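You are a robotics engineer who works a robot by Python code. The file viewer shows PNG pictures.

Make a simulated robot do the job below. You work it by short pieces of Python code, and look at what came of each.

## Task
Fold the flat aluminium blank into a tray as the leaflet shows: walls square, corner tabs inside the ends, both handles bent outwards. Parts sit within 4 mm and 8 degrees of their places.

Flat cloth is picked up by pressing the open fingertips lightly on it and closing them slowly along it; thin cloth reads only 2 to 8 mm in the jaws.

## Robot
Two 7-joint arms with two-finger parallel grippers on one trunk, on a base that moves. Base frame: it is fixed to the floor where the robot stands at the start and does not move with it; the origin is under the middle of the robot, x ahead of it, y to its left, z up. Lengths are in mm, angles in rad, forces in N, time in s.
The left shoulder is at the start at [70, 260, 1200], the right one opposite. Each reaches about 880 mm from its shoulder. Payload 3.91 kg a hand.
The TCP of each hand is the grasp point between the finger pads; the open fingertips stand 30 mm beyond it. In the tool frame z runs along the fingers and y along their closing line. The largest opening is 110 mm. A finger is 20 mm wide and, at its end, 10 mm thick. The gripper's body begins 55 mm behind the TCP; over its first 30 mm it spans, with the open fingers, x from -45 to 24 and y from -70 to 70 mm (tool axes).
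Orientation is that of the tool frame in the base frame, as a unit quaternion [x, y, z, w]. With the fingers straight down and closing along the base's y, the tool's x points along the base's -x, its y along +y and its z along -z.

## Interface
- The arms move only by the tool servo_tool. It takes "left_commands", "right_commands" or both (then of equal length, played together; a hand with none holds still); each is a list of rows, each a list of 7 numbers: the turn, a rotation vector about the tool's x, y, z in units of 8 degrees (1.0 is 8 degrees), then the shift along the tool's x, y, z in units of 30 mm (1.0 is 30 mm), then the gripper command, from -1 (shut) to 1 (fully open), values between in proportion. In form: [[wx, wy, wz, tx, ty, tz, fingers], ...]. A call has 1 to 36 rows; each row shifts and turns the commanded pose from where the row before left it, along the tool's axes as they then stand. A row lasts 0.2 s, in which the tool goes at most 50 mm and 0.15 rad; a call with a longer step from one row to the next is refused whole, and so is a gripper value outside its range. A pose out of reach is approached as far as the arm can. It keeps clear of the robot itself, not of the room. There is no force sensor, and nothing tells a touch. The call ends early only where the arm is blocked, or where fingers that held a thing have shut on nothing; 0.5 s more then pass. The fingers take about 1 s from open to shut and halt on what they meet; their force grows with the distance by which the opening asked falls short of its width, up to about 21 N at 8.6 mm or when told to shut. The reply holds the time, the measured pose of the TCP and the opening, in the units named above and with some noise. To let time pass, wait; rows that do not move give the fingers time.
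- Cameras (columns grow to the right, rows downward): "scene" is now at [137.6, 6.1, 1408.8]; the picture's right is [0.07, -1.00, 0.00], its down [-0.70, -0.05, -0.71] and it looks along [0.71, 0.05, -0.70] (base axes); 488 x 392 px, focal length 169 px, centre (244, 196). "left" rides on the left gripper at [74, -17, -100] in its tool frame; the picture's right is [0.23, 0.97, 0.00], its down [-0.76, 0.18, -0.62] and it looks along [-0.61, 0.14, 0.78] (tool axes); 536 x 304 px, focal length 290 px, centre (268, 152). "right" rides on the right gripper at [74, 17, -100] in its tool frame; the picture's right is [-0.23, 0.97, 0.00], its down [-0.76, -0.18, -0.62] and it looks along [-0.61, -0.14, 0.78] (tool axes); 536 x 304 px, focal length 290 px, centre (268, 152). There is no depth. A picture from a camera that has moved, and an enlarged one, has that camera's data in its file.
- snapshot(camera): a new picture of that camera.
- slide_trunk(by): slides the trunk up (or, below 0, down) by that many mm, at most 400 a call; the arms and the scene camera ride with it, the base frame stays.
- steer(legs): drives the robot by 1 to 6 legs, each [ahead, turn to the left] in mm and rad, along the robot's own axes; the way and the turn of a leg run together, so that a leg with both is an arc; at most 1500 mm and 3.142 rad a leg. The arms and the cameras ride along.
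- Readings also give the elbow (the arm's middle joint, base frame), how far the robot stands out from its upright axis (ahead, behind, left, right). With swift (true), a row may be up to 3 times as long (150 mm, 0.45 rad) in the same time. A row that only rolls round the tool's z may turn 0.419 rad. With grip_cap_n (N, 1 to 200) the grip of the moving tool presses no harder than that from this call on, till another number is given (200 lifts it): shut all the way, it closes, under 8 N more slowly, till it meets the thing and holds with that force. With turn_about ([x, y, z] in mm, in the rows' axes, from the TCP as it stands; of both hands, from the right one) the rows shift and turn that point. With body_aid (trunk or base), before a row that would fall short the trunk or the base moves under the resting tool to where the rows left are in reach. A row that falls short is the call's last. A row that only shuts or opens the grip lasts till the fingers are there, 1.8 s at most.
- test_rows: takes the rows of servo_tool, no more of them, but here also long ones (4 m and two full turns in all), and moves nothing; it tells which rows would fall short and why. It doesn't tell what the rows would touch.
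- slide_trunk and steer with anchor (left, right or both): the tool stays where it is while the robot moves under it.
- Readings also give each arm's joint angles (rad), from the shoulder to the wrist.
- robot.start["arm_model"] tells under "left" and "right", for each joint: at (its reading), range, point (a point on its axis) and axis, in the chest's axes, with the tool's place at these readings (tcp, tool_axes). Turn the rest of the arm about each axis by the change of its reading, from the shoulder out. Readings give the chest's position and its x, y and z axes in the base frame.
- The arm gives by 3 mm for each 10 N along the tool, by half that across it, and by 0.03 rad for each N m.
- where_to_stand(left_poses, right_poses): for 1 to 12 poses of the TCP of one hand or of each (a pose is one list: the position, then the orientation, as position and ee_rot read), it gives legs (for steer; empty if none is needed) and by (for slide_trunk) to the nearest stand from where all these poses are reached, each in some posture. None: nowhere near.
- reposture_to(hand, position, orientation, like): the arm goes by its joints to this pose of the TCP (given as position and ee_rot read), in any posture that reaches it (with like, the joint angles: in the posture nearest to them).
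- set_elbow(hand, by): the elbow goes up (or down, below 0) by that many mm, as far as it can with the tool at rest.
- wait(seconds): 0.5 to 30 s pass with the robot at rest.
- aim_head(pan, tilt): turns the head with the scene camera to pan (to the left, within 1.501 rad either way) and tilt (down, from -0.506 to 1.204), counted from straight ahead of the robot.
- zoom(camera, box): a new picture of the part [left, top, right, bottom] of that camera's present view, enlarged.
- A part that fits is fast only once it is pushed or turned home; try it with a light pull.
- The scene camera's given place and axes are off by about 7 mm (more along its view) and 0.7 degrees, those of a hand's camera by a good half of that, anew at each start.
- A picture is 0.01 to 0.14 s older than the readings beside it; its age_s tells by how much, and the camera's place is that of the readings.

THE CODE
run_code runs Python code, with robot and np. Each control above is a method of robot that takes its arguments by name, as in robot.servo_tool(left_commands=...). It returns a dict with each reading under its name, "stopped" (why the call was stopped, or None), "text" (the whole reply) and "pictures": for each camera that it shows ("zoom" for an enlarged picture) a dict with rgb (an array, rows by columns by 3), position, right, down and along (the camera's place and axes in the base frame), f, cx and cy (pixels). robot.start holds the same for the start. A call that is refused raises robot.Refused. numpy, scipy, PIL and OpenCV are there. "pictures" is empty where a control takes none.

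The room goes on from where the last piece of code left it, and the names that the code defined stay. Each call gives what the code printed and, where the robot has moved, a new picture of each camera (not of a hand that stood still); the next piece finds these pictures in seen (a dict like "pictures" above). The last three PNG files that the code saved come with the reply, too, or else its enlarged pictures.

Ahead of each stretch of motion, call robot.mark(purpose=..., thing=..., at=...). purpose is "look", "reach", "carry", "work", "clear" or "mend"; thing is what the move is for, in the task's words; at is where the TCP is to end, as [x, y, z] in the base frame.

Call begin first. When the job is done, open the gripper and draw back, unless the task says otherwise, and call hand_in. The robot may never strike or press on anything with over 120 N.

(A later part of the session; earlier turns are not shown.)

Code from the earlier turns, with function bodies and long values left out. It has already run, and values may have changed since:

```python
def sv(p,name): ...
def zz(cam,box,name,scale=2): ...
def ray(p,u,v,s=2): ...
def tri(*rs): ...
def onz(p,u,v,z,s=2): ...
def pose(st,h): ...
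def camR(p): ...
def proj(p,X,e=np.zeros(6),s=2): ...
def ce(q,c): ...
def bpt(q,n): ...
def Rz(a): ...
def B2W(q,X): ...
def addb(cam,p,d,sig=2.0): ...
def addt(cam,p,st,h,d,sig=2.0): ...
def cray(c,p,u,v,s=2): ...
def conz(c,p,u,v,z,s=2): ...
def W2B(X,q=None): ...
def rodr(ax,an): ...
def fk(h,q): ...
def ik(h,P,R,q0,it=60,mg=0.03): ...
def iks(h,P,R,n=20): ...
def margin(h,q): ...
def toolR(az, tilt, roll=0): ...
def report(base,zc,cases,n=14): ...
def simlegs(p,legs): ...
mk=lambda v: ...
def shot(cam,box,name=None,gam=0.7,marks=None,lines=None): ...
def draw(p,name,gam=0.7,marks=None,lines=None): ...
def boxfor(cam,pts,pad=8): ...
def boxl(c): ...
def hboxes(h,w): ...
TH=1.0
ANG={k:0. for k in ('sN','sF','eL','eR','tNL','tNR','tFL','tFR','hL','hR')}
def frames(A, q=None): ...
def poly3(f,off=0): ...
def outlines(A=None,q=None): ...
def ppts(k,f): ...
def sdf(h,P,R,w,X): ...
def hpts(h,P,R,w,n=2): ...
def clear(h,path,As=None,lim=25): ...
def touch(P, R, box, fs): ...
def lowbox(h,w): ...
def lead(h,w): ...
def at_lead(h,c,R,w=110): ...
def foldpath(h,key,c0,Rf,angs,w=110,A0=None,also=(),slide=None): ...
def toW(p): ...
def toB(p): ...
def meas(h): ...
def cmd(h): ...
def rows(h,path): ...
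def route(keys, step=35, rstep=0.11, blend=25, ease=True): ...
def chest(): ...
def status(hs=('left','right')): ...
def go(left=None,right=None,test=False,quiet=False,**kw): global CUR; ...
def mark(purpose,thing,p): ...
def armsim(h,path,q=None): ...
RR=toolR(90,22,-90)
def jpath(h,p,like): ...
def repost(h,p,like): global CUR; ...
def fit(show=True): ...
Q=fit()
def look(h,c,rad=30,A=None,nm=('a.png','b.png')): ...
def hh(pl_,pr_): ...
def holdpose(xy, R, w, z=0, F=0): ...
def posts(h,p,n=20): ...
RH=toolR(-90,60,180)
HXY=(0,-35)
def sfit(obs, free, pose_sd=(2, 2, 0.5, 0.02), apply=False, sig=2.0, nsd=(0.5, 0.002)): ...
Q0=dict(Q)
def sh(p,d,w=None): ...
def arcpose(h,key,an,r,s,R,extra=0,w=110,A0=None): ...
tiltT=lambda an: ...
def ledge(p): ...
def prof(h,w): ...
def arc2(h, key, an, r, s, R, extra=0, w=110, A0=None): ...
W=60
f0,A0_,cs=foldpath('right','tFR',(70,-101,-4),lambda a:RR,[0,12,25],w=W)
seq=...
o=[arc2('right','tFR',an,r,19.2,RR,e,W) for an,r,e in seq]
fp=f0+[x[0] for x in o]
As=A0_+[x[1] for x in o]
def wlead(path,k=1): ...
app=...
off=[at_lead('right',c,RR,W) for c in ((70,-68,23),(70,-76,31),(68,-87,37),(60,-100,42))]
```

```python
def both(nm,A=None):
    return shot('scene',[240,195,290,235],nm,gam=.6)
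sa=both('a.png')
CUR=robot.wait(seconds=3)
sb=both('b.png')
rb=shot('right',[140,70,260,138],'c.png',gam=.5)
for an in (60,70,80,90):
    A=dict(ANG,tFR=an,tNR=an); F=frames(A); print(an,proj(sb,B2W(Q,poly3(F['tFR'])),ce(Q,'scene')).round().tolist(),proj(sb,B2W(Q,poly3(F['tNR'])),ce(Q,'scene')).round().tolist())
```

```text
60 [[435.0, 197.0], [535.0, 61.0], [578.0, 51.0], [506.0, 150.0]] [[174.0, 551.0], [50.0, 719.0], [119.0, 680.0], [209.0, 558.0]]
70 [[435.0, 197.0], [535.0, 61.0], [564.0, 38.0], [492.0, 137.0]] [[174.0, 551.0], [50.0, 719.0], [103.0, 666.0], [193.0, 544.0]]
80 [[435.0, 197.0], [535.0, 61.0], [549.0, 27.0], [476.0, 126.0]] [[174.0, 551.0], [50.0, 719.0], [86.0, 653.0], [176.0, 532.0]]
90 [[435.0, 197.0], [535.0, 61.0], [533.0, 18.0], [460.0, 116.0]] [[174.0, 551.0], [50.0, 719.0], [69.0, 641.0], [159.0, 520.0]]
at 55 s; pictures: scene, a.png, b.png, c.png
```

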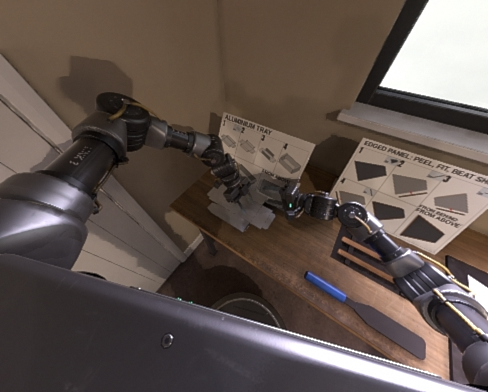

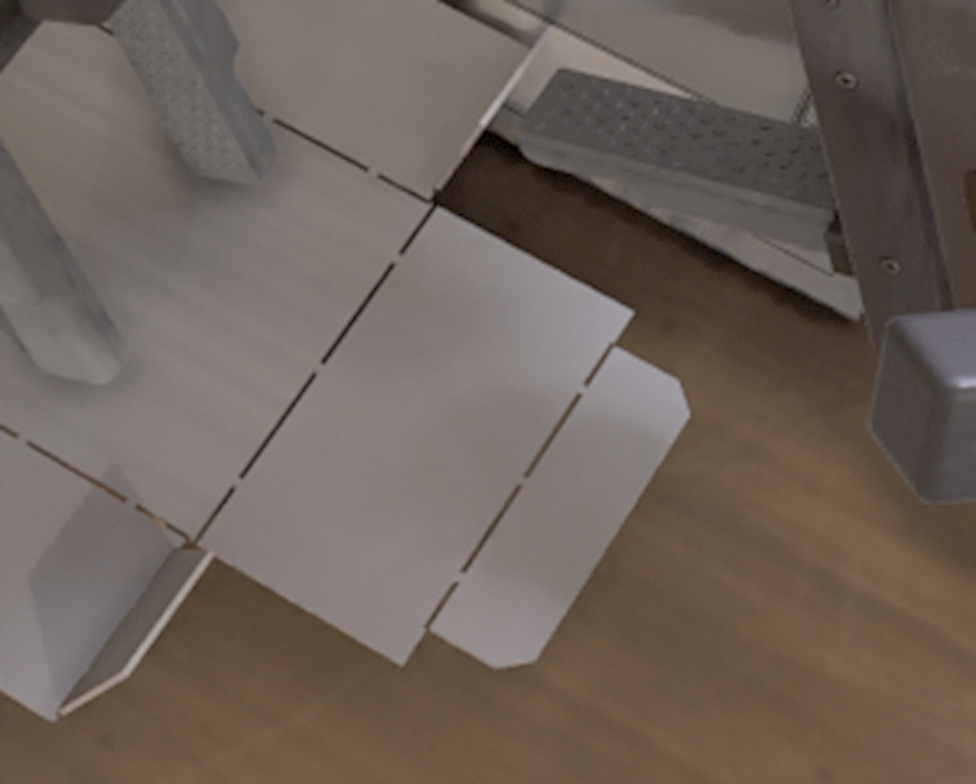

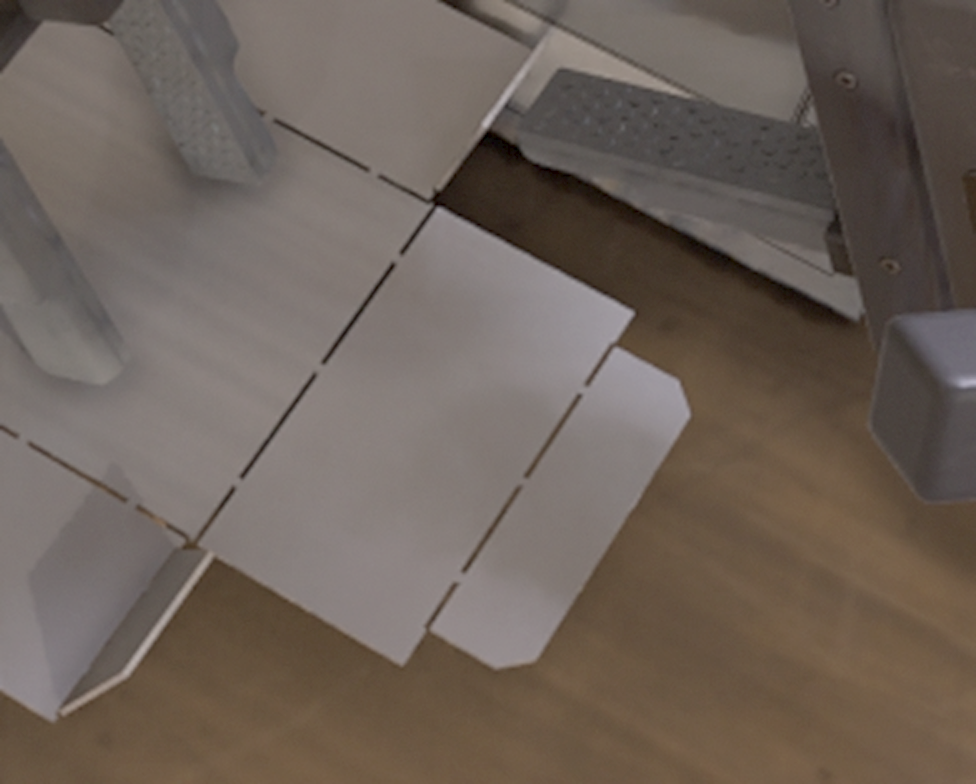

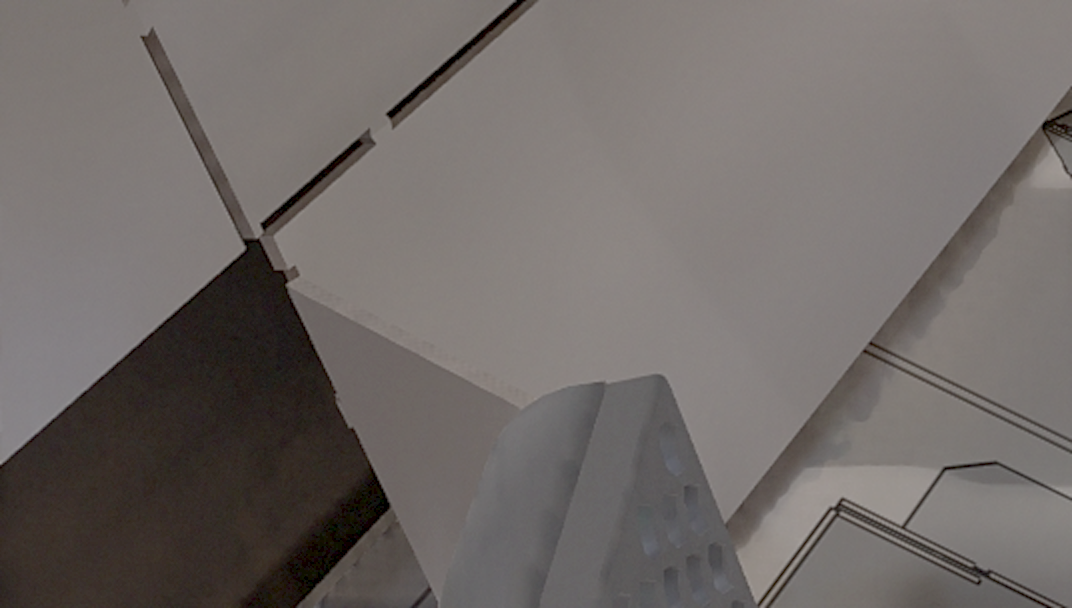

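```python
ANG['tFR']=76.; ANG['tNR']=60.
seq=[(66,27,-2),(85,23,0.5),(105,24,1),(122,26,1.2),(136,26,1.3),(148,24.5,1.3),(157,23.5,1.3),(162,23,1.3)]
o=[arc2('right','tFR',an,r,19.2,RR,e,W) for an,r,e in seq]; fp=[x[0] for x in o]; As=[x[1] for x in o]
print(clear('right',fp,As),hh([meas('left')],fp)); print(np.array([p[0]+p[1]@lead('right',p[2]) for p in fp]).T.round(1))
mark('work','overbend the far right corner tab so it stays upright',fp[-1]); go(right=fp)
va=look('right',(70,-75,10),35,As[-1],nm=('a.png',None))
off=[at_lead('right',c,RR,W) for c in ((70,-64,19),(70,-72,30),(66,-84,39),(50,-98,42),(25,-108,38))]
mark('clear','far right corner tab',off[-1]); go(right=off)
sb=both('b.png'); v=look('right',(70,-85,10),35,dict(ANG,tFR=90),nm=('c.png',None))
```

```text
tFR -1.8(tm@4), sF 3.0(tm@7), fl 9.6(tm@7), eR 12.1(fm@7), leaf 17.1(body@7), hR 19.6(rail@7) (np.float64(18.8), 'L:rail', 'R:tp', 4)
[[ 70.   70.   70.   70.   70.   70.   70.   70. ]
 [-96.2 -85.  -76.3 -69.5 -65.4 -63.9 -63.1 -62.6]
 [ 23.1  22.4  22.6  21.7  18.7  15.2  12.8  11.4]]
right tcp [ 70.23 -80.65  51.88] lead [ 70.29 -64.15  13.02] err [ 0.27 -1.42  1.43] rot err deg [-0.29 -0.17  0.21] w 59.4 q [ 0.66  0.35 -0.95  1.49 -0.59 -0.11  2.26] elbow [ -28. -539.  151.]
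right tcp [  23.82 -125.15   78.28] lead [  24.02 -108.56   39.31] err [-1.18 -0.57  1.23] rot err deg [-0.03 -0.29 -0.02] w 59.8 q [ 0.56  0.48 -0.92  1.8  -0.58 -0.24  2.35] elbow [ -45. -596.  141.]
at 59 s; pictures: scene, right, a.png, b.png, c.png
```

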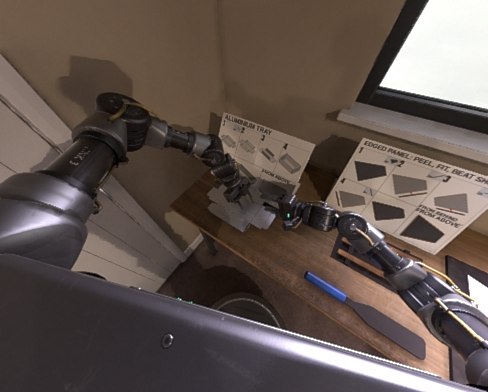

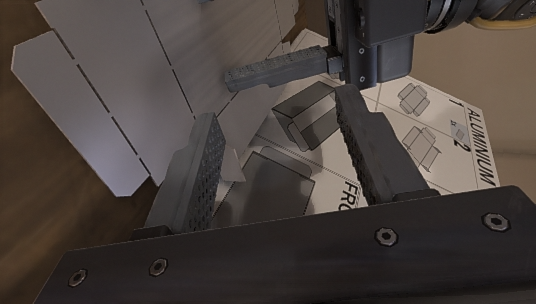

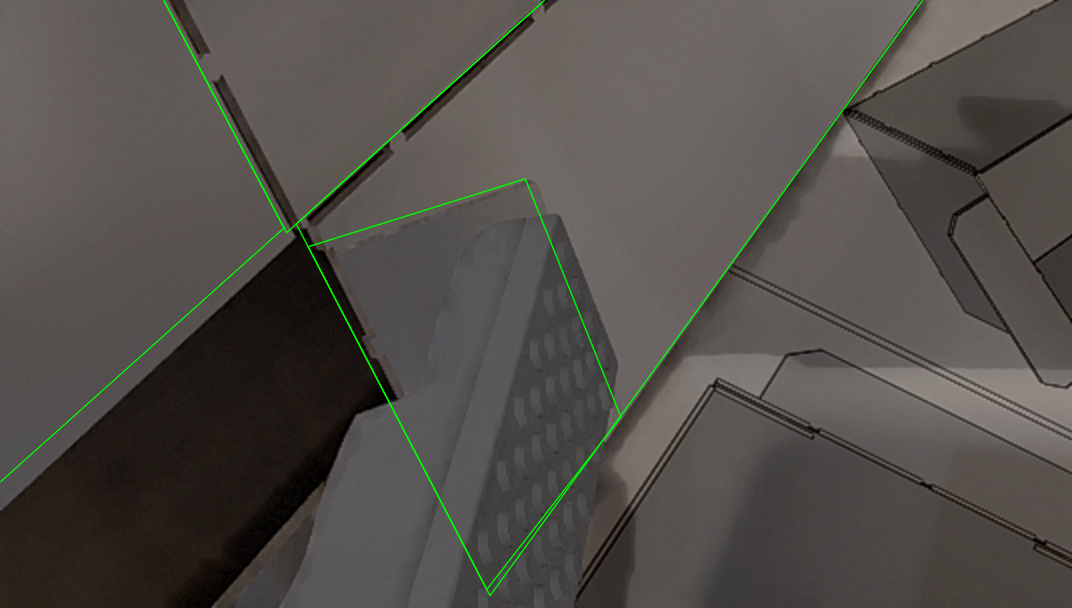

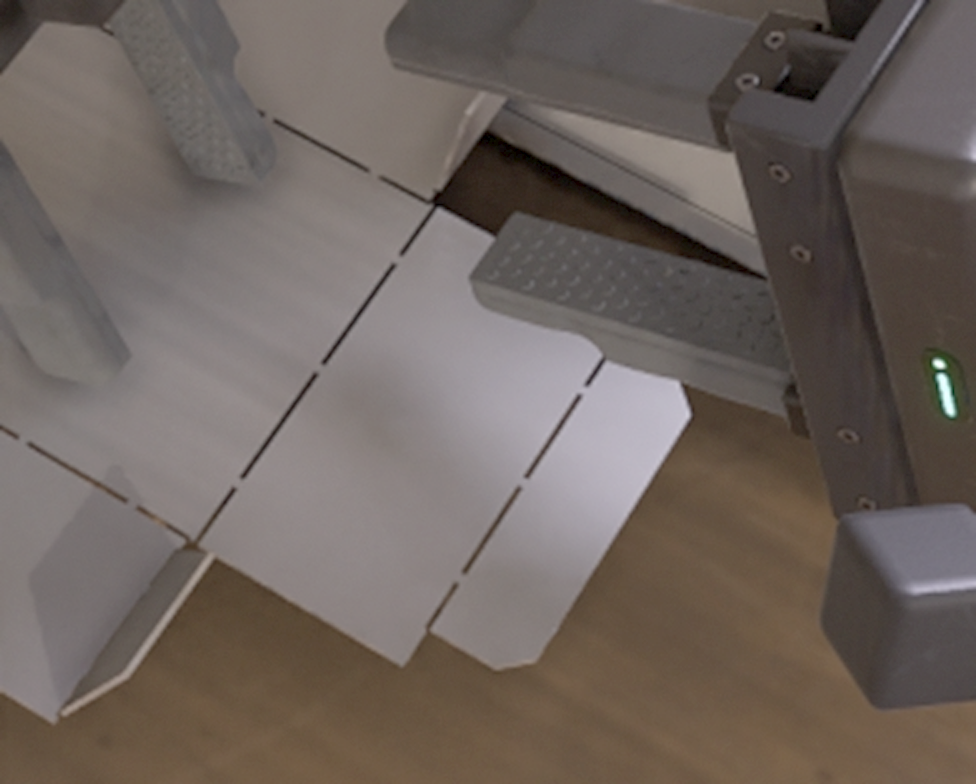

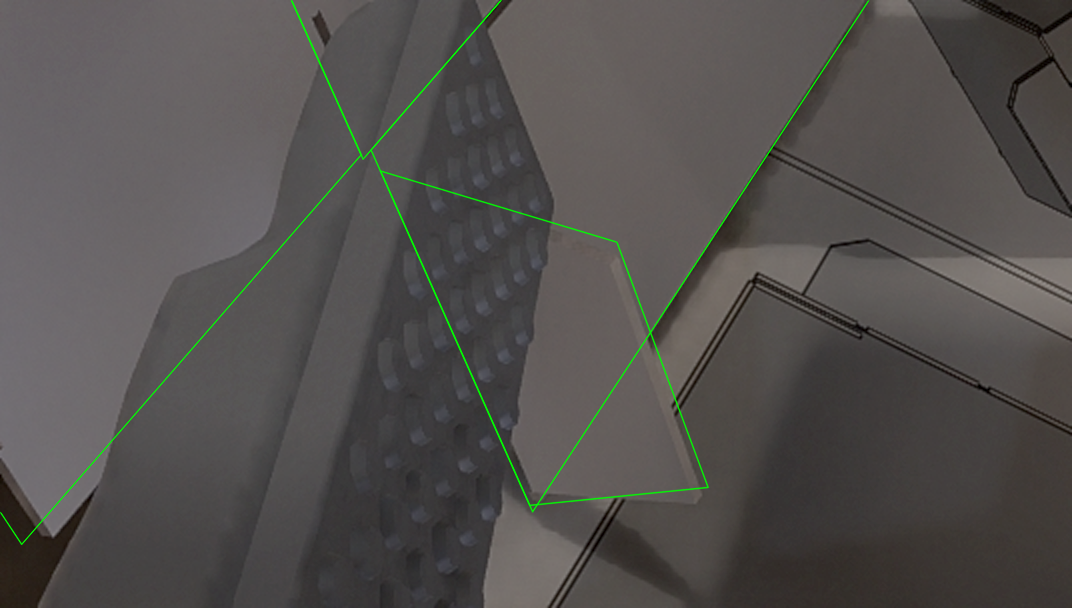

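```python
ANG['tFR']=87.
seq=[(58,20,-2),(78,20,0.5),(98,21.5,1),(112,24,1.2),(124,26,1.2),(136,26,1.3),(147,24.5,1.3),(154,23.8,1.3),(158,23.4,1.3)]
o=[arc2('right','tNR',an,r,19.2,RR,e,W) for an,r,e in seq]; fp=[x[0] for x in o]; As=[x[1] for x in o]
app=route([cmd('right'),at_lead('right',(-62,-110,20),RR,W),at_lead('right',(-70,-102,17),RR,W)],step=28,blend=8)
print(clear('right',app)); print(clear('right',fp,As),hh([meas('left')],fp))
mark('work','overbend the near right corner tab so it stays upright',fp[-1]); go(right=app+fp)
va=look('right',(-70,-75,10),35,As[-1],nm=('a.png',None))
off=[at_lead('right',c,RR,W) for c in ((-70,-65,20),(-70,-72,30),(-66,-84,40),(-56,-96,48))]
mark('clear','near right corner tab',off[-1]); go(right=off)
sb=both('b.png'); v=look('right',(-70,-85,10),35,dict(ANG,tNR=90),nm=('c.png',None))
```

```text
tNR 7.8(tm@5), eR 11.2(tm@4), hR 19.3(fm@4), sN 24.1(tm@5), fl 24.7(tm@5)
tNR -1.7(tm@5), sN 3.9(tm@8), fl 9.9(tm@8), eR 11.6(tm@0), hR 20.8(rail@8) (np.float64(17.1), 'L:rail', 'R:tp', 5)
right tcp [-69.81 -81.19  52.48] lead [-69.61 -64.76  13.56] err [ 0.04 -1.61  0.7 ] rot err deg [-0.35 -0.24 -0.11] w 59.5 q [ 0.42  0.34 -1.01  1.86 -0.45 -0.44  2.21] elbow [ -96. -560.  103.]
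right tcp [ -55.52 -111.24   85.88] lead [-55.49 -94.65  46.91] err [ 0.48  1.34 -1.17] rot err deg [-0.04 -0.1   0.11] w 59.8 q [ 0.46  0.43 -0.96  1.99 -0.53 -0.45  2.33] elbow [ -77. -588.  119.]
at 64 s; pictures: scene, right, a.png, b.png, c.png
```

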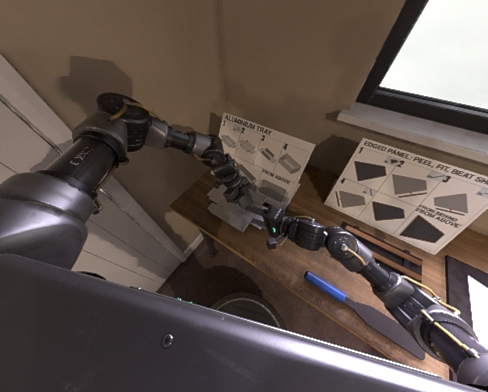

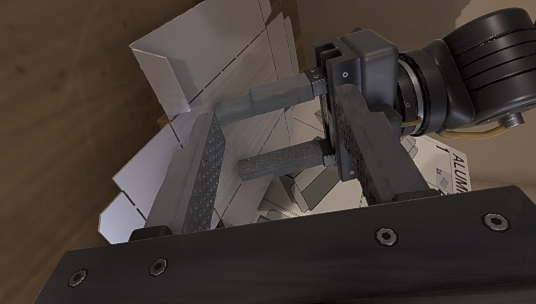

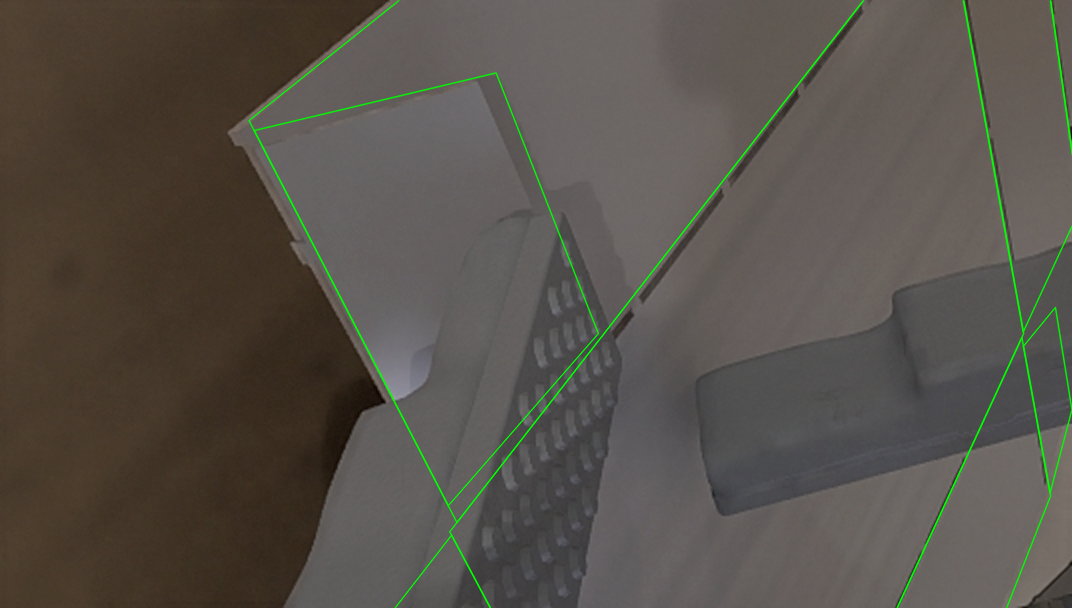

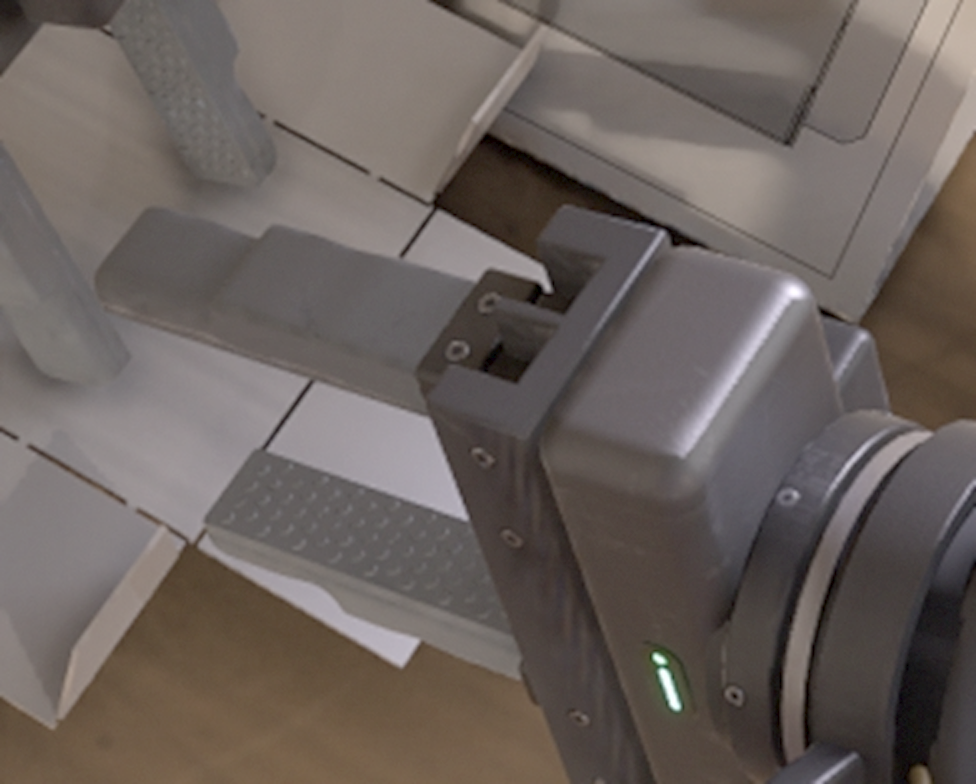

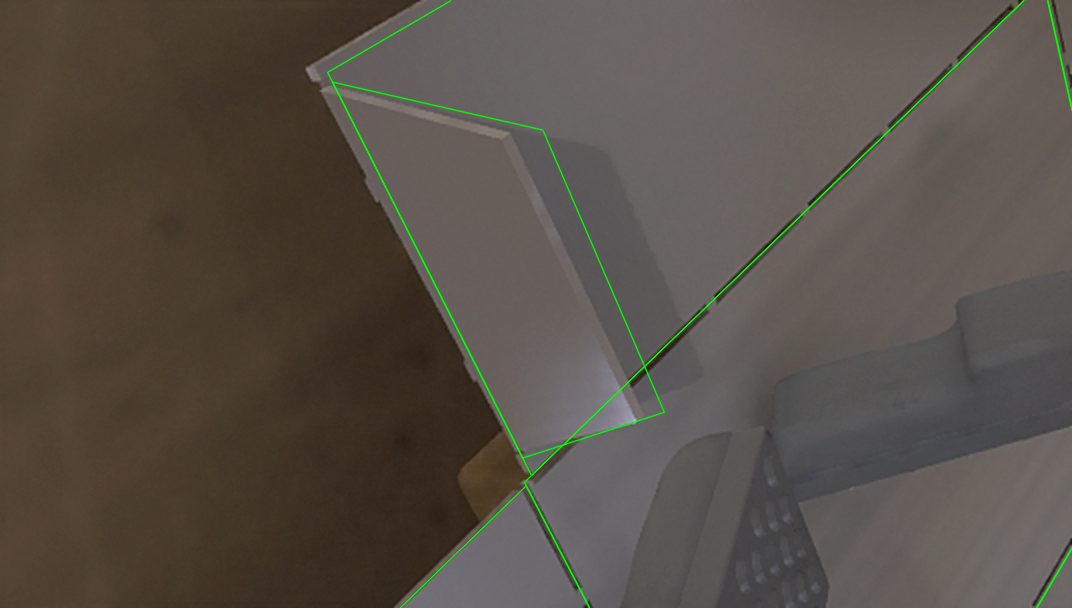

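```python
ANG.update(tNR=85.,tFR=84.,sN=-2.)
def arc3(h,key,an,r,s,R,extra=0,w=60,A0=None,xs=10):
    # pad's leading corner (tool x = xs) at (s,r); finger profile just touching the outer face (+extra)
    A=dict(A0 or ANG); A[key]=an; f=frames(A)[key]
    P=f[0]+s*f[1]+r*f[2]-R@(lead(h,w)+[xs,0,0]); U=(P+prof(h,w)@R.T-f[0])@np.array(f[1:4]).T; i=U[:,2].argmax()
    return (P+(extra-TH/2-U[i,2])*f[3],R,w),A,U[i,:2]
def tabL(key,R,s0):
    f=frames(ANG)[key]; c0=f[0]+s0*f[1]+17.5*f[2]-R@[10,0,0]+[0,0,-6]
    f0,A0_,cs=foldpath('left',key,c0,lambda a:R,[0,14,28,42,56],w=W)
    U=np.array(frames(A0_[-1])[key][1:3])@(f0[-1][0]+R@(lead('left',W)+[10,0,0])-f[0]); r0=U[1]
    seq=[(70,(r0+18)/2,1),(85,18,1),(98,19.5,1.2),(110,21,1.2),(122,23,1.2),(134,25,1.3),(145,24.5,1.3),(154,23.5,1.3),(161,22.5,1.3),(165,22,1.3)]
    o=[arc3('left',key,an,r,np.interp(an,[56,134],[s0,15]),R,e,W) for an,r,e in seq]
    print(np.vstack([cs,[x[2] for x in o]]).T.round(1))
    return f0+[x[0] for x in o],A0_+[x[1] for x in o]
RFL=toolR(-52,36,90); RNL=toolR(-38,26,90)
fFL,AFL=tabL('tFL',RFL,26); print(clear('left',fFL,AFL))
fNL,ANL=tabL('tNL',RNL,17); print(clear('left',fNL,ANL))
RHr=toolR(90,58,180); HR=holdpose((0,28),RHr,50); print(hh(fFL,[HR]),hh(fNL,[HR]),clear('right',[HR],lim=50))
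posts('right',HR,14); print(); posts('left',fFL[0],20); print(); posts('left',fNL[0],20)
```

```text
[[20.8 20.8 20.8 20.8 26.  24.  21.9 20.1 18.4 14.5 12.8 12.8 11.1 11.1 11.1]
 [24.1 24.1 24.1 24.1 15.4 16.7 18.  19.5 21.  17.4 19.6 19.4 16.3 15.8 15.6]]
tFL -0.9(tp@13), sF 1.5(tp@14), eL 3.2(fp@0), leaf 8.0(tp@0), fl 9.6(tp@14), hL 10.8(fp@0), table 11.8(@0)
[[25.5 25.5 25.5 17.2 17.2 16.6 16.3 15.9 17.9 17.6 19.3 19.3 19.3 19.3 19.3]
 [24.1 24.1 24.1 15.5 15.5 16.7 18.  19.5 15.4 17.6 17.7 17.8 17.5 17.2 17.1]]
tNL -1.5(tp@14), sN 1.7(tp@14), eL 5.5(tp@1), fl 6.5(tp@14), table 10.9(@0)
(np.float64(35.2), 'L:tp', 'R:tm', 14) (np.float64(30.1), 'L:tm', 'R:fp', 14) fl 1.3(tp@0), sN 15.8(tp@0), sF 15.8(tm@0), table 27.0(@0), eL 41.0(tm@0), tFL 43.6(tm@0), tNL 43.6(tp@0), tNR 44.2(cam@0)
    [ 1.06 -0.06 -1.33  1.2  -0.98 -0.48  1.25] [   3. -358.  252.] [  34. -126.  244.]
    [ 0.9  -0.1  -1.02  1.16 -1.1  -0.69  1.02] [ -28. -356.  210.] [  42. -134.  229.]
    [ 0.88 -0.11 -0.99  1.16 -1.1  -0.71  1.  ] [ -32. -355.  206.] [  43. -134.  227.]
    [ 0.88 -0.11 -0.98  1.16 -1.11 -0.72  0.99] [ -33. -355.  205.] [  43. -135.  227.]
    [ 0.74 -0.19 -0.68  1.14 -1.16 -0.94  0.75] [ -72. -344.  175.] [  43. -143.  206.]
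    [ 0.62 -0.3  -0.42  1.16 -1.12 -1.17  0.47] [-117. -328.  154.] [  32. -150.  184.]

    [ 1.1   0.65 -1.46  1.14 -0.6   0.45  2.36] [-279.  253.  287.] [-59. 251. 207.]
    [ 0.84  0.47 -0.6   0.92 -1.23  0.06  1.85] [-272.  204.  220.] [-52. 279. 196.]
    [ 0.83  0.45 -0.53  0.89 -1.27  0.01  1.81] [-270.  199.  215.] [-53. 282. 193.]
    [ 0.82  0.42 -0.42  0.86 -1.32 -0.07  1.76] [-267.  191.  210.] [-54. 285. 188.]
    [ 0.81  0.38 -0.31  0.83 -1.37 -0.16  1.7 ] [-263.  182.  205.] [-55. 288. 181.]
    [ 0.8   0.34 -0.17  0.79 -1.43 -0.27  1.64] [-258.  173.  201.] [-58. 291. 174.]
    [ 0.84 -0.24  0.77  1.05  0.94 -1.88 -1.04] [-176.    2.  198.] [ -9. 165. 184.]
    [ 0.82 -0.3   0.94  1.17  0.42 -1.86 -0.64] [-178.  -22.  193.] [-34. 162. 169.]
    [ 0.82 -0.31  0.97  1.18  0.33 -1.86 -0.58] [-178.  -24.  193.] [-37. 162. 166.]
    [ 0.85 -0.33  1.13  1.19 -0.08 -1.86 -0.29] [-174.  -29.  196.] [-52. 165. 151.]
    [ 0.93 -0.2   1.52  0.89 -1.28 -1.89  0.66] [-174.   28.  207.] [-64. 203.  96.]

    [ 1.12  1.05 -2.03  1.76  0.23  0.19  2.63] [-413.  320.  325.] [-266.  252.  156.]
    [ 0.27  0.91 -0.59  1.74 -0.61  0.14  2.28] [-493.  261.  199.] [-263.  257.  157.]
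    [ 0.24  0.89 -0.53  1.74 -0.66  0.13  2.26] [-494.  256.  192.] [-263.  257.  157.]
at 64 s; pictures: none, as the robot has not moved
```

```python
RFL=toolR(-55,39,90)
up=[holdpose(HXY,RH,50,z=-1,F=12),holdpose(HXY,RH,50,z=2),holdpose((0,-32),RH,53,z=16),holdpose((2,-22),RH,60,z=36),holdpose((5,-12),RH,60,z=50)]
mark('clear','floor of the blank',up[-1]); go(left=up)
preL=at_lead('left',(66,135,45),RFL,W)
qL,path,el=jpath('left',preL,[0.85,0.6,-0.75,1.15,-1.05,0.1,2.05]); path=[(p[0],p[1],W) for p in path]
print(qL,np.c_[np.array([p[0] for p in path]),el[:,3],el[:,4]].round()[::2],clear('left',path,lim=60),hh(path,[cmd('right')]))
```

```text
left tcp [ 5.   -7.89 82.78] lead [ 35.   -22.93  56.89] err [-0.   -2.23  1.8 ] rot err deg [-0.03 -0.15 -0.05] w 59.9 q [ 1.64  0.43 -2.14  1.56 -0.64  0.43  0.85] elbow [-190.  214.  437.]
[ 0.97  0.61 -0.81  1.08 -1.23  0.19  2.03] [[   6.   -8.   83. -190.  214.  436.  -19.  104.  319.]
 [  33.  -16.   92. -195.  219.  408.   -8.  110.  319.]
 [  57.  -12.  100. -203.  224.  381.   -0.  124.  319.]
 [  75.    3.  107. -214.  228.  355.    2.  148.  316.]
 [  85.   28.  109. -228.  233.  330.   -1.  179.  310.]
 [  87.   61.  107. -244.  238.  307.  -11.  215.  299.]
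 [  80.   99.   99. -263.  242.  285.  -29.  256.  284.]
 [  63.  139.   87. -284.  246.  265.  -56.  297.  265.]] leaf 23.4(tp@9), eL 38.0(tp@14), hL 40.3(tp@14), tFL 45.1(tp@13), fl 52.6(tm@0), sF 52.9(tp@0), sN 55.0(tm@0) (np.float64(51.1), 'L:fm', 'R:tp', 1)
at 66 s; pictures: scene, left
```

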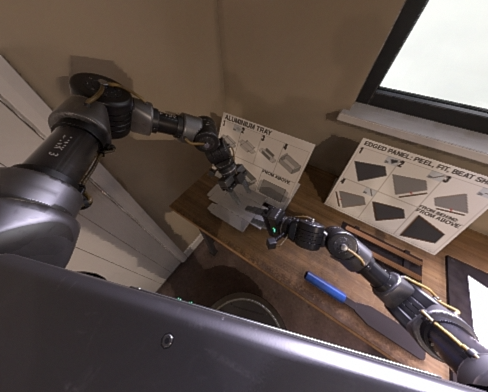

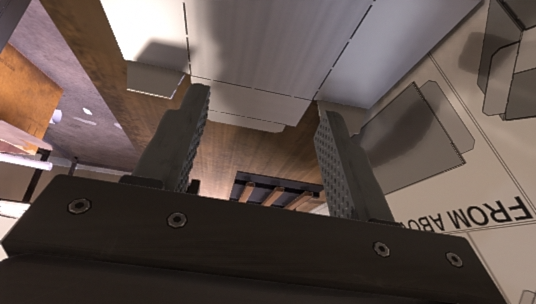

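```python
preL=at_lead('left',(35,125,48),RFL,W)
qL,path,el=jpath('left',preL,[0.8,0.65,-0.75,1.25,-1.05,0.1,2.05]); path=[(p[0],p[1],W) for p in path]
print(qL,el[:,3:5,1].max(0),clear('left',path,lim=60),hh(path,[cmd('right')]))
mark('reach','far left corner tab',fFL[0]); repost('left',preL,qL)
HXr=(0,28)
pa=route([cmd('right'),holdpose((0,-5),toolR(90,54,-170),52,z=55),holdpose(HXr,RHr,50,z=8)],step=30)
print(clear('right',pa,lim=40),hh([meas('left')],pa)); go(right=pa,test=True)
```

```text
[ 0.88  0.69 -0.75  1.29 -1.22  0.16  2.13] [258.56 289.31] hL 40.8(tp@14), eL 40.8(tp@14), leaf 45.3(tp@8), tFL 47.3(tp@13), fl 48.1(tp@12), sF 48.2(tp@12), sN 55.0(tm@0) (np.float64(41.4), 'L:fm', 'R:tp', 2)
None
left tcp [ 33.23 129.3   88.68] lead [ 35.82 125.56  46.54] err [ 0.77  0.67 -1.51] rot err deg [-0.1  -0.06 -0.13] w 59.9 q [ 0.88  0.69 -0.77  1.3  -1.21  0.17  2.14] elbow [-317.  260.  252.]
fl 8.6(tp@21), tNR 17.0(tm@2), sF 17.9(tm@21), sN 17.9(tp@21), table 35.0(@21), eR 37.4(tm@4) (np.float64(71.3), 'L:tm', 'R:mot', 21)
22 rows: every row is in reach
at 68 s; pictures: scene, left
```

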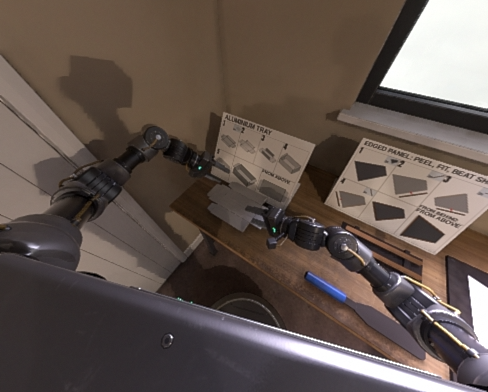

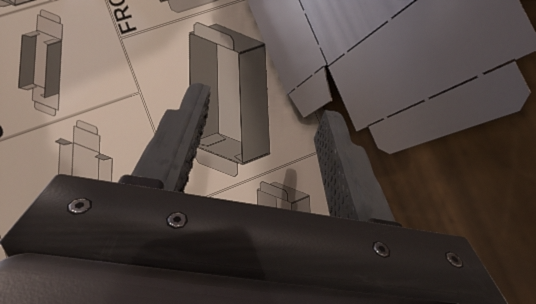

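```python
def press(xy,R,w,F=28): return [holdpose(xy,R,w,z=3),holdpose(xy,R,w,z=-.4),holdpose(xy,R,w,z=-.4,F=F*.4),holdpose(xy,R,w,z=-.4,F=F*.75),holdpose(xy,R,w,z=-.4,F=F)]
pp_=press(HXr,RHr,50)
mark('reach','floor of the blank, to hold it down',pp_[-1]); go(right=pa+pp_)
m=meas('right'); print(m[0]+m[1]@[10,0,30])
v=look('left',(55,110,0),45,nm=('a.png','b.png')); vr=shot('right',[0,0,536,304],'c.png',lines=outlines())
```

```text
right tcp [ 0.66 21.31 30.28] lead [25.92 37.26  4.88] err [ 0.66 -1.03  7.24] rot err deg [ 0.15  0.   -0.03] w 50.5 q [ 1.12 -0.06 -1.46  1.21 -0.91 -0.4   1.33] elbow [  14. -355.  266.]
[ 0.66 28.81 -0.44]
at 74 s; pictures: scene, right, a.png, b.png, c.png
```

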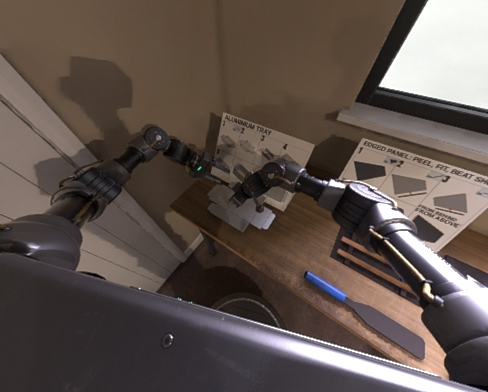

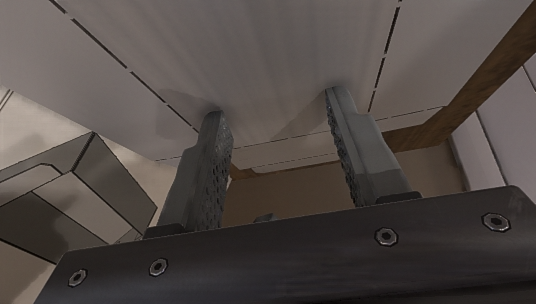

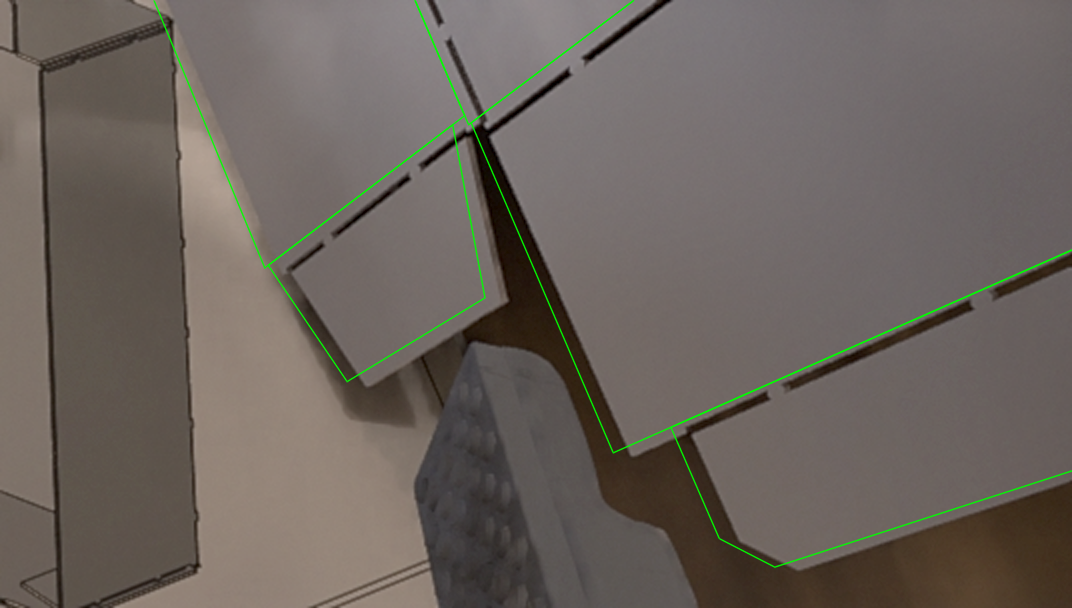

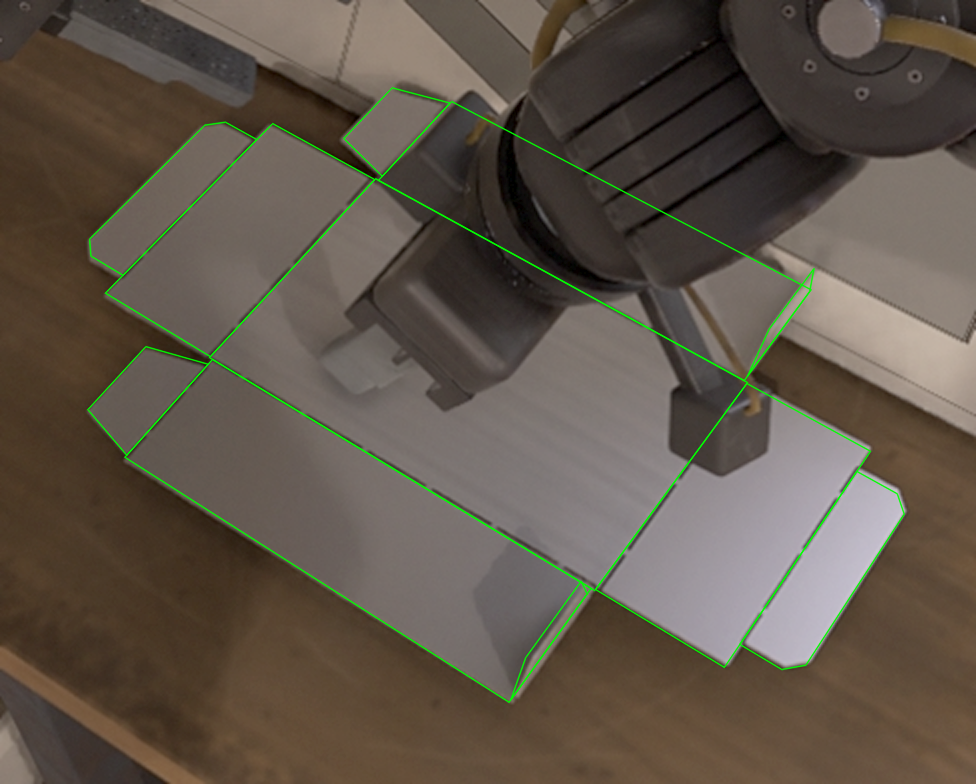

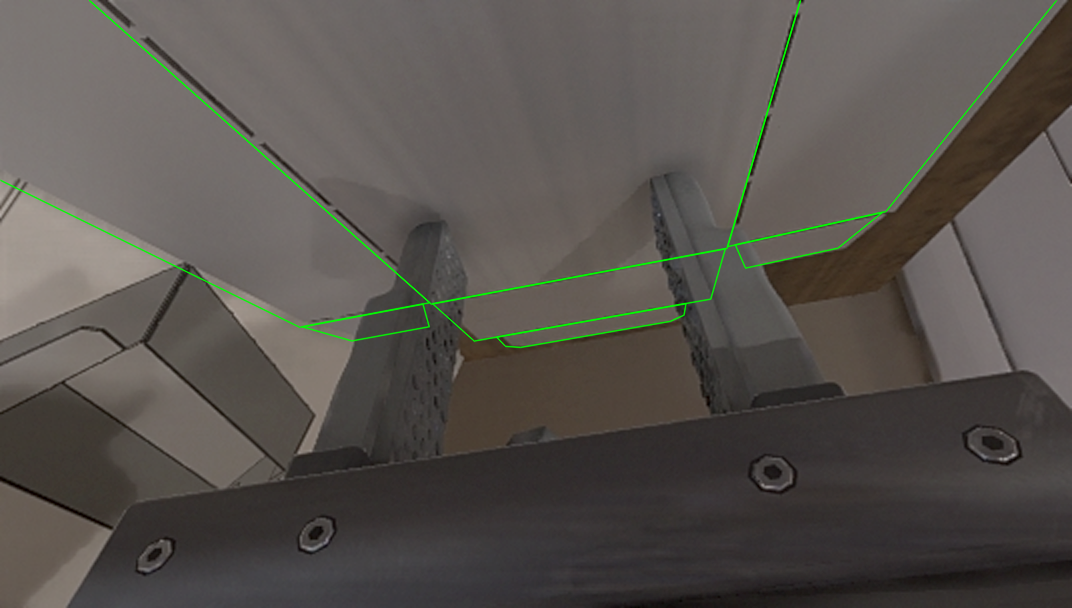

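```python
q_,A_=sfit([(v[0],'tFL',2,(365,386)),(v[0],'tFL',3,(507,300)),(v[0],'eL',2,(630,456)),(v[0],'hL',3,(797,569)),(v[0],'fl',2,(484,130)),(v[1],'fl',3,(209,357)),(v[1],'fl',0,(595,590)),(v[1],'eR',3,(725,667)),(v[1],'eL',3,(105,294)),(v[1],'eL',2,(272,124)),(v[1],'sN',2,(124,458)),(vr,'sF',2,(298,324)),(vr,'sN',2,(893,211))],['sF','sN','eR'],nsd=(.9,.003))
Q.update(q_); Q['cz']=Q0['cz']-0.3; ANG.update(A_)
fFL,AFL=tabL('tFL',RFL,25); print(clear('left',fFL,AFL))
d=RFL[:,2]*[1,1,0]; p0=sh(fFL[0],(0,0,-3)); p1=sh(fFL[0],(0,17,-2.5)); p2=sh(fFL[0],(-2,19,22))
app=route([cmd('left'),p2,p1,p0],step=16,blend=6); print(clear('left',app)); print(np.array([p[0]+p[1]@lead('left',p[2]) for p in app]).T.round(1))
```

```text
shift [-0.48 -0.28 -0.2 ] yaw deg 0.29 {'sF': '-1.0±0.7', 'sN': '-0.9±1.1', 'eR': '-0.6±2.3'} res [ 0.4 -0.3 -2.1  0.6  1.1 -0.  -0.4  0.4  0.6 -0.9  0.   0.6  0.3  0.   0.2  0.  -0.2  0.  -0.5 -0.1  0.2 -0.5  1.1 -0.  -0.7  0.1]
[[20.3 20.3 20.3 20.3 25.1 23.2 21.3 19.6 18.1 16.5 12.9 12.9 11.3 11.3 11.3]
 [24.1 24.1 24.1 24.1 15.1 16.5 18.  19.5 21.  23.  19.5 19.3 16.  15.4 15.2]]
tFL -0.9(tp@12), sF 1.4(tp@14), eL 4.7(fp@0), leaf 8.0(tp@0), fl 10.1(tp@14), table 11.3(@0), hL 12.8(fp@0)
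tFL 2.5(tp@9), eL 2.9(fp@9), leaf 6.5(tp@9), table 8.3(@9), hL 11.1(fp@9), sF 20.1(tp@9)
[[ 40.9  47.9  56.4  65.9  76.   82.3  83.3  83.9  83.9  83.9]
 [125.1 125.1 125.1 125.2 125.2 124.8 123.8 119.9 112.  106.2]
 [ 44.7  39.5  33.2  26.1  18.5   8.9  -2.9 -10.1 -10.7 -10.9]]
at 74 s; pictures: none, as the robot has not moved
```

```python
p0=sh(fFL[0],(0.7,0,-2)); p1=sh(fFL[0],(0.7,17,-1.5))
app=route([cmd('left'),p2,p1,p0],step=16,blend=6)
mark('work','fold the far left corner tab up and past upright',fFL[-1]); go(left=app+fFL)
va=look('left',(70,75,10),35,AFL[-1],nm=('a.png',None)); vr=shot('right',[90,95,260,192],'b.png',lines=outlines(AFL[-1]))
c0=cmd('left'); off=[sh(c0,d) for d in ((0,2,7),(0,9,18),(-4,20,28),(-20,30,33),(-42,36,32))]
mark('clear','far left corner tab',off[-1]); go(left=off)
ANG['tFL']=90
v=look('left',(70,85,10),35,nm=(None,'c.png'))
```

```text
left tcp [72.31 71.97 53.58] lead [75.38 68.11 11.76] err [ 0.74 -0.04  2.96] rot err deg [ 0.01 -0.51 -0.06] w 59.1 q [ 0.86  0.54 -0.81  1.2  -1.12  0.08  2.1 ] elbow [-284.  226.  228.]
left tcp [ 28.04 107.76  85.28] lead [ 30.73 103.95  43.22] err [-1.52 -0.25  2.66] rot err deg [-0.13 -0.13 -0.  ] w 59.7 q [ 0.82  0.68 -0.73  1.38 -1.19  0.11  2.18] elbow [-325.  259.  239.]
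at 81 s; pictures: scene, left, a.png, b.png, c.png
```

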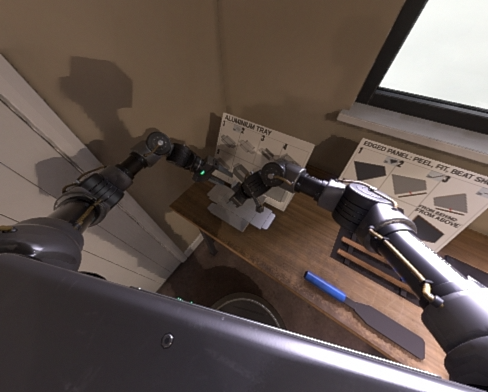

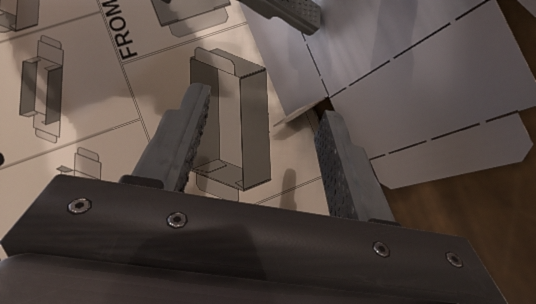

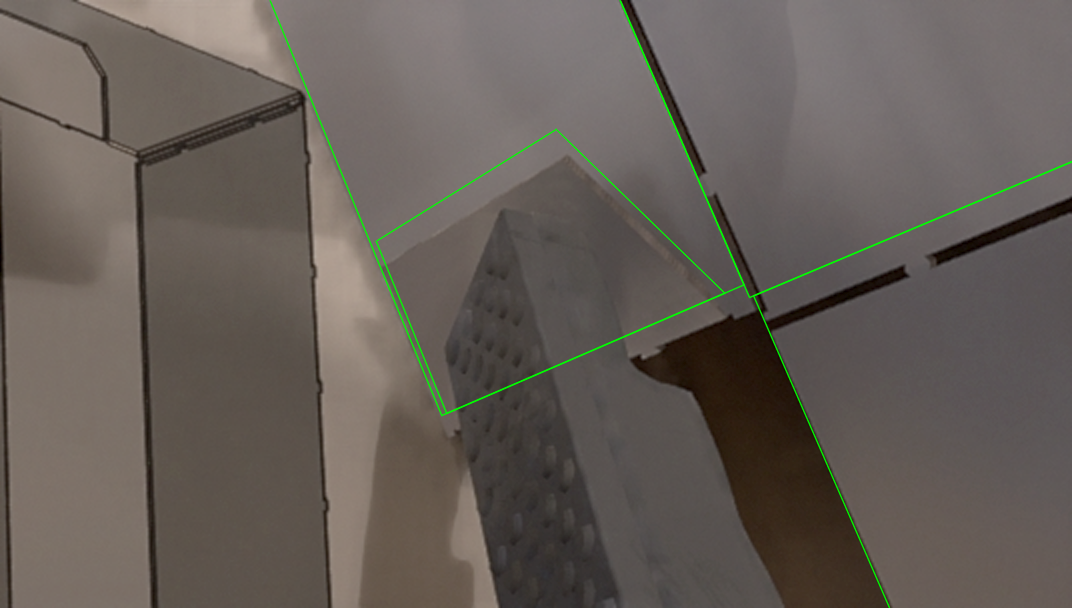

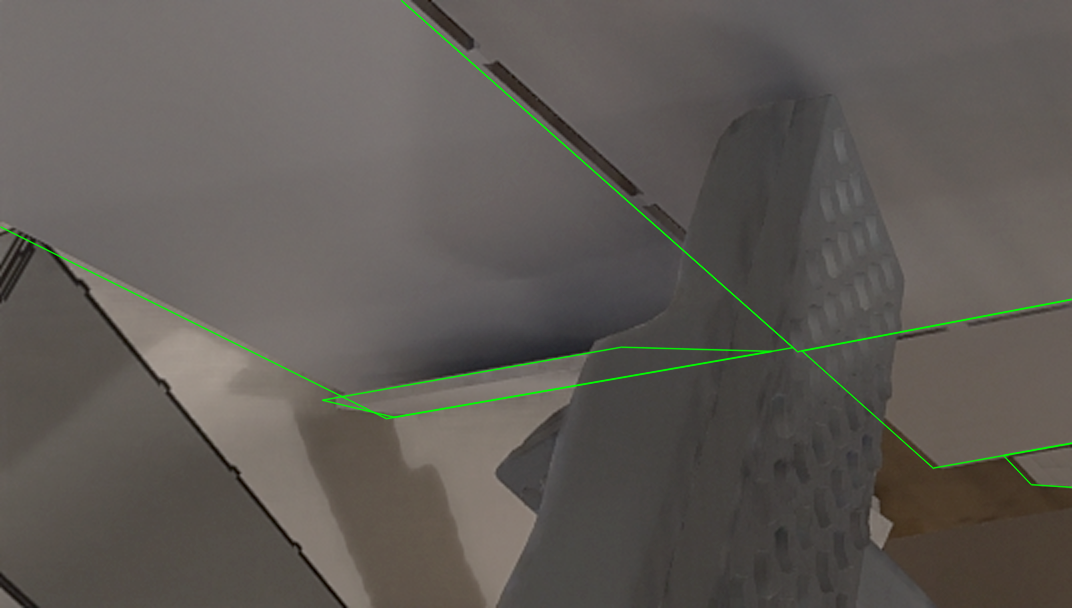

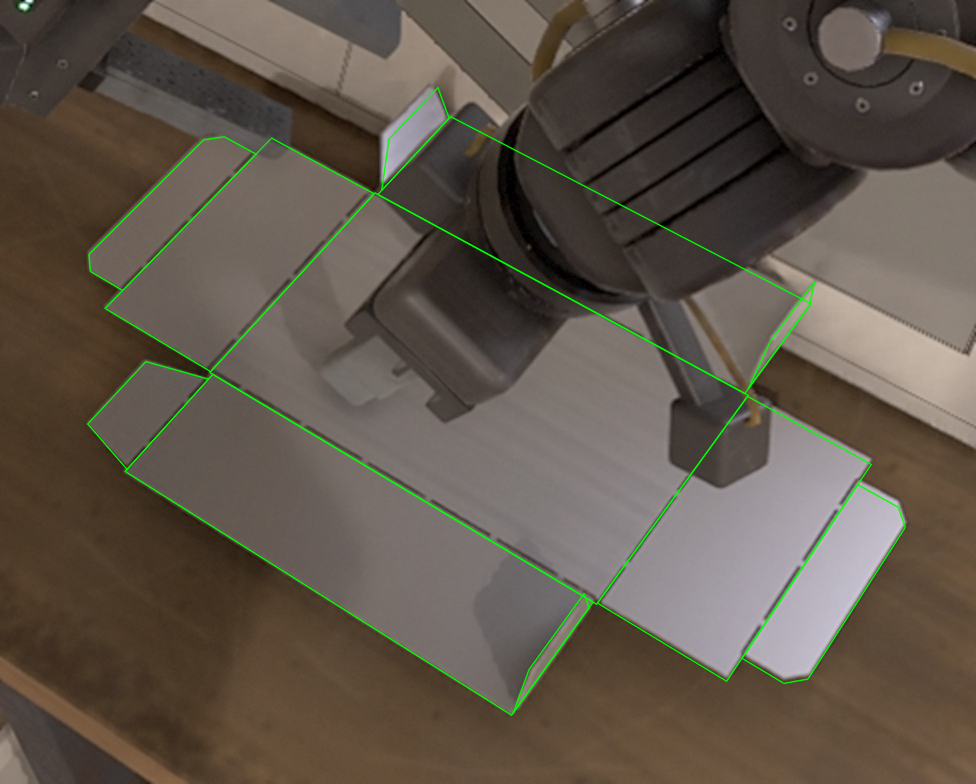

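```python
ANG['tFL']=85.
RNL=toolR(-36,28,90)
fNL,ANL=tabL('tNL',RNL,18); fNL=[sh(p,(0,1.2,0)) for p in fNL]; print(clear('left',fNL,ANL))
p0=sh(fNL[0],(0,0,-3)); p1=sh(fNL[0],(-6,17,-2.5)); p2=sh(fNL[0],(-4,19,30))
app=route([cmd('left'),p2,p1,p0],step=22,blend=9); print(clear('left',app))
def room(path):
    S_=armsim('left',path); kn=np.array([-367,362,173]); dk=1e9
    for q,pp in S_:
        for i in (1,3,4):
            a_,b_=pp[i],pp[{1:3,3:4,4:5}[i]]; t=np.clip((kn-a_)@(b_-a_)/((b_-a_)@(b_-a_)),0,1); dk=min(dk,np.linalg.norm(a_+t*(b_-a_)-kn))
    print('max Y elbow,wrist',np.max([pp[3:5,1] for q,pp in S_],0),'knob centre dist %.0f'%dk,'last q',S_[-1][0],S_[-1][1][3].round())
room(app+fNL); go(left=app+fNL,test=True)
```

```text
[[27.1 27.1 27.1 27.1 18.1 17.5 16.9 16.4 18.3 17.8 19.5 19.5 19.5 19.5 19.5]
 [24.1 24.1 24.1 24.1 15.3 16.7 18.  19.5 15.5 17.7 17.7 17.9 17.6 17.2 17.1]]
tNL -0.7(tp@14), sN 1.8(tp@14), eL 6.9(tp@1), fl 7.3(tp@14), table 10.7(@0), hL 24.7(tp@1)
tNL 3.4(tp@10), table 7.7(@10), eL 12.0(tp@10), hL 18.6(tp@5), sN 21.0(tp@10)
max Y elbow,wrist [266.46 275.66] knob centre dist 97 last q [ 0.2   0.82 -0.45  1.89 -0.72 -0.08  2.33] [-494.  241.  174.]
26 rows: every row is in reach
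at 82 s; pictures: scene
```

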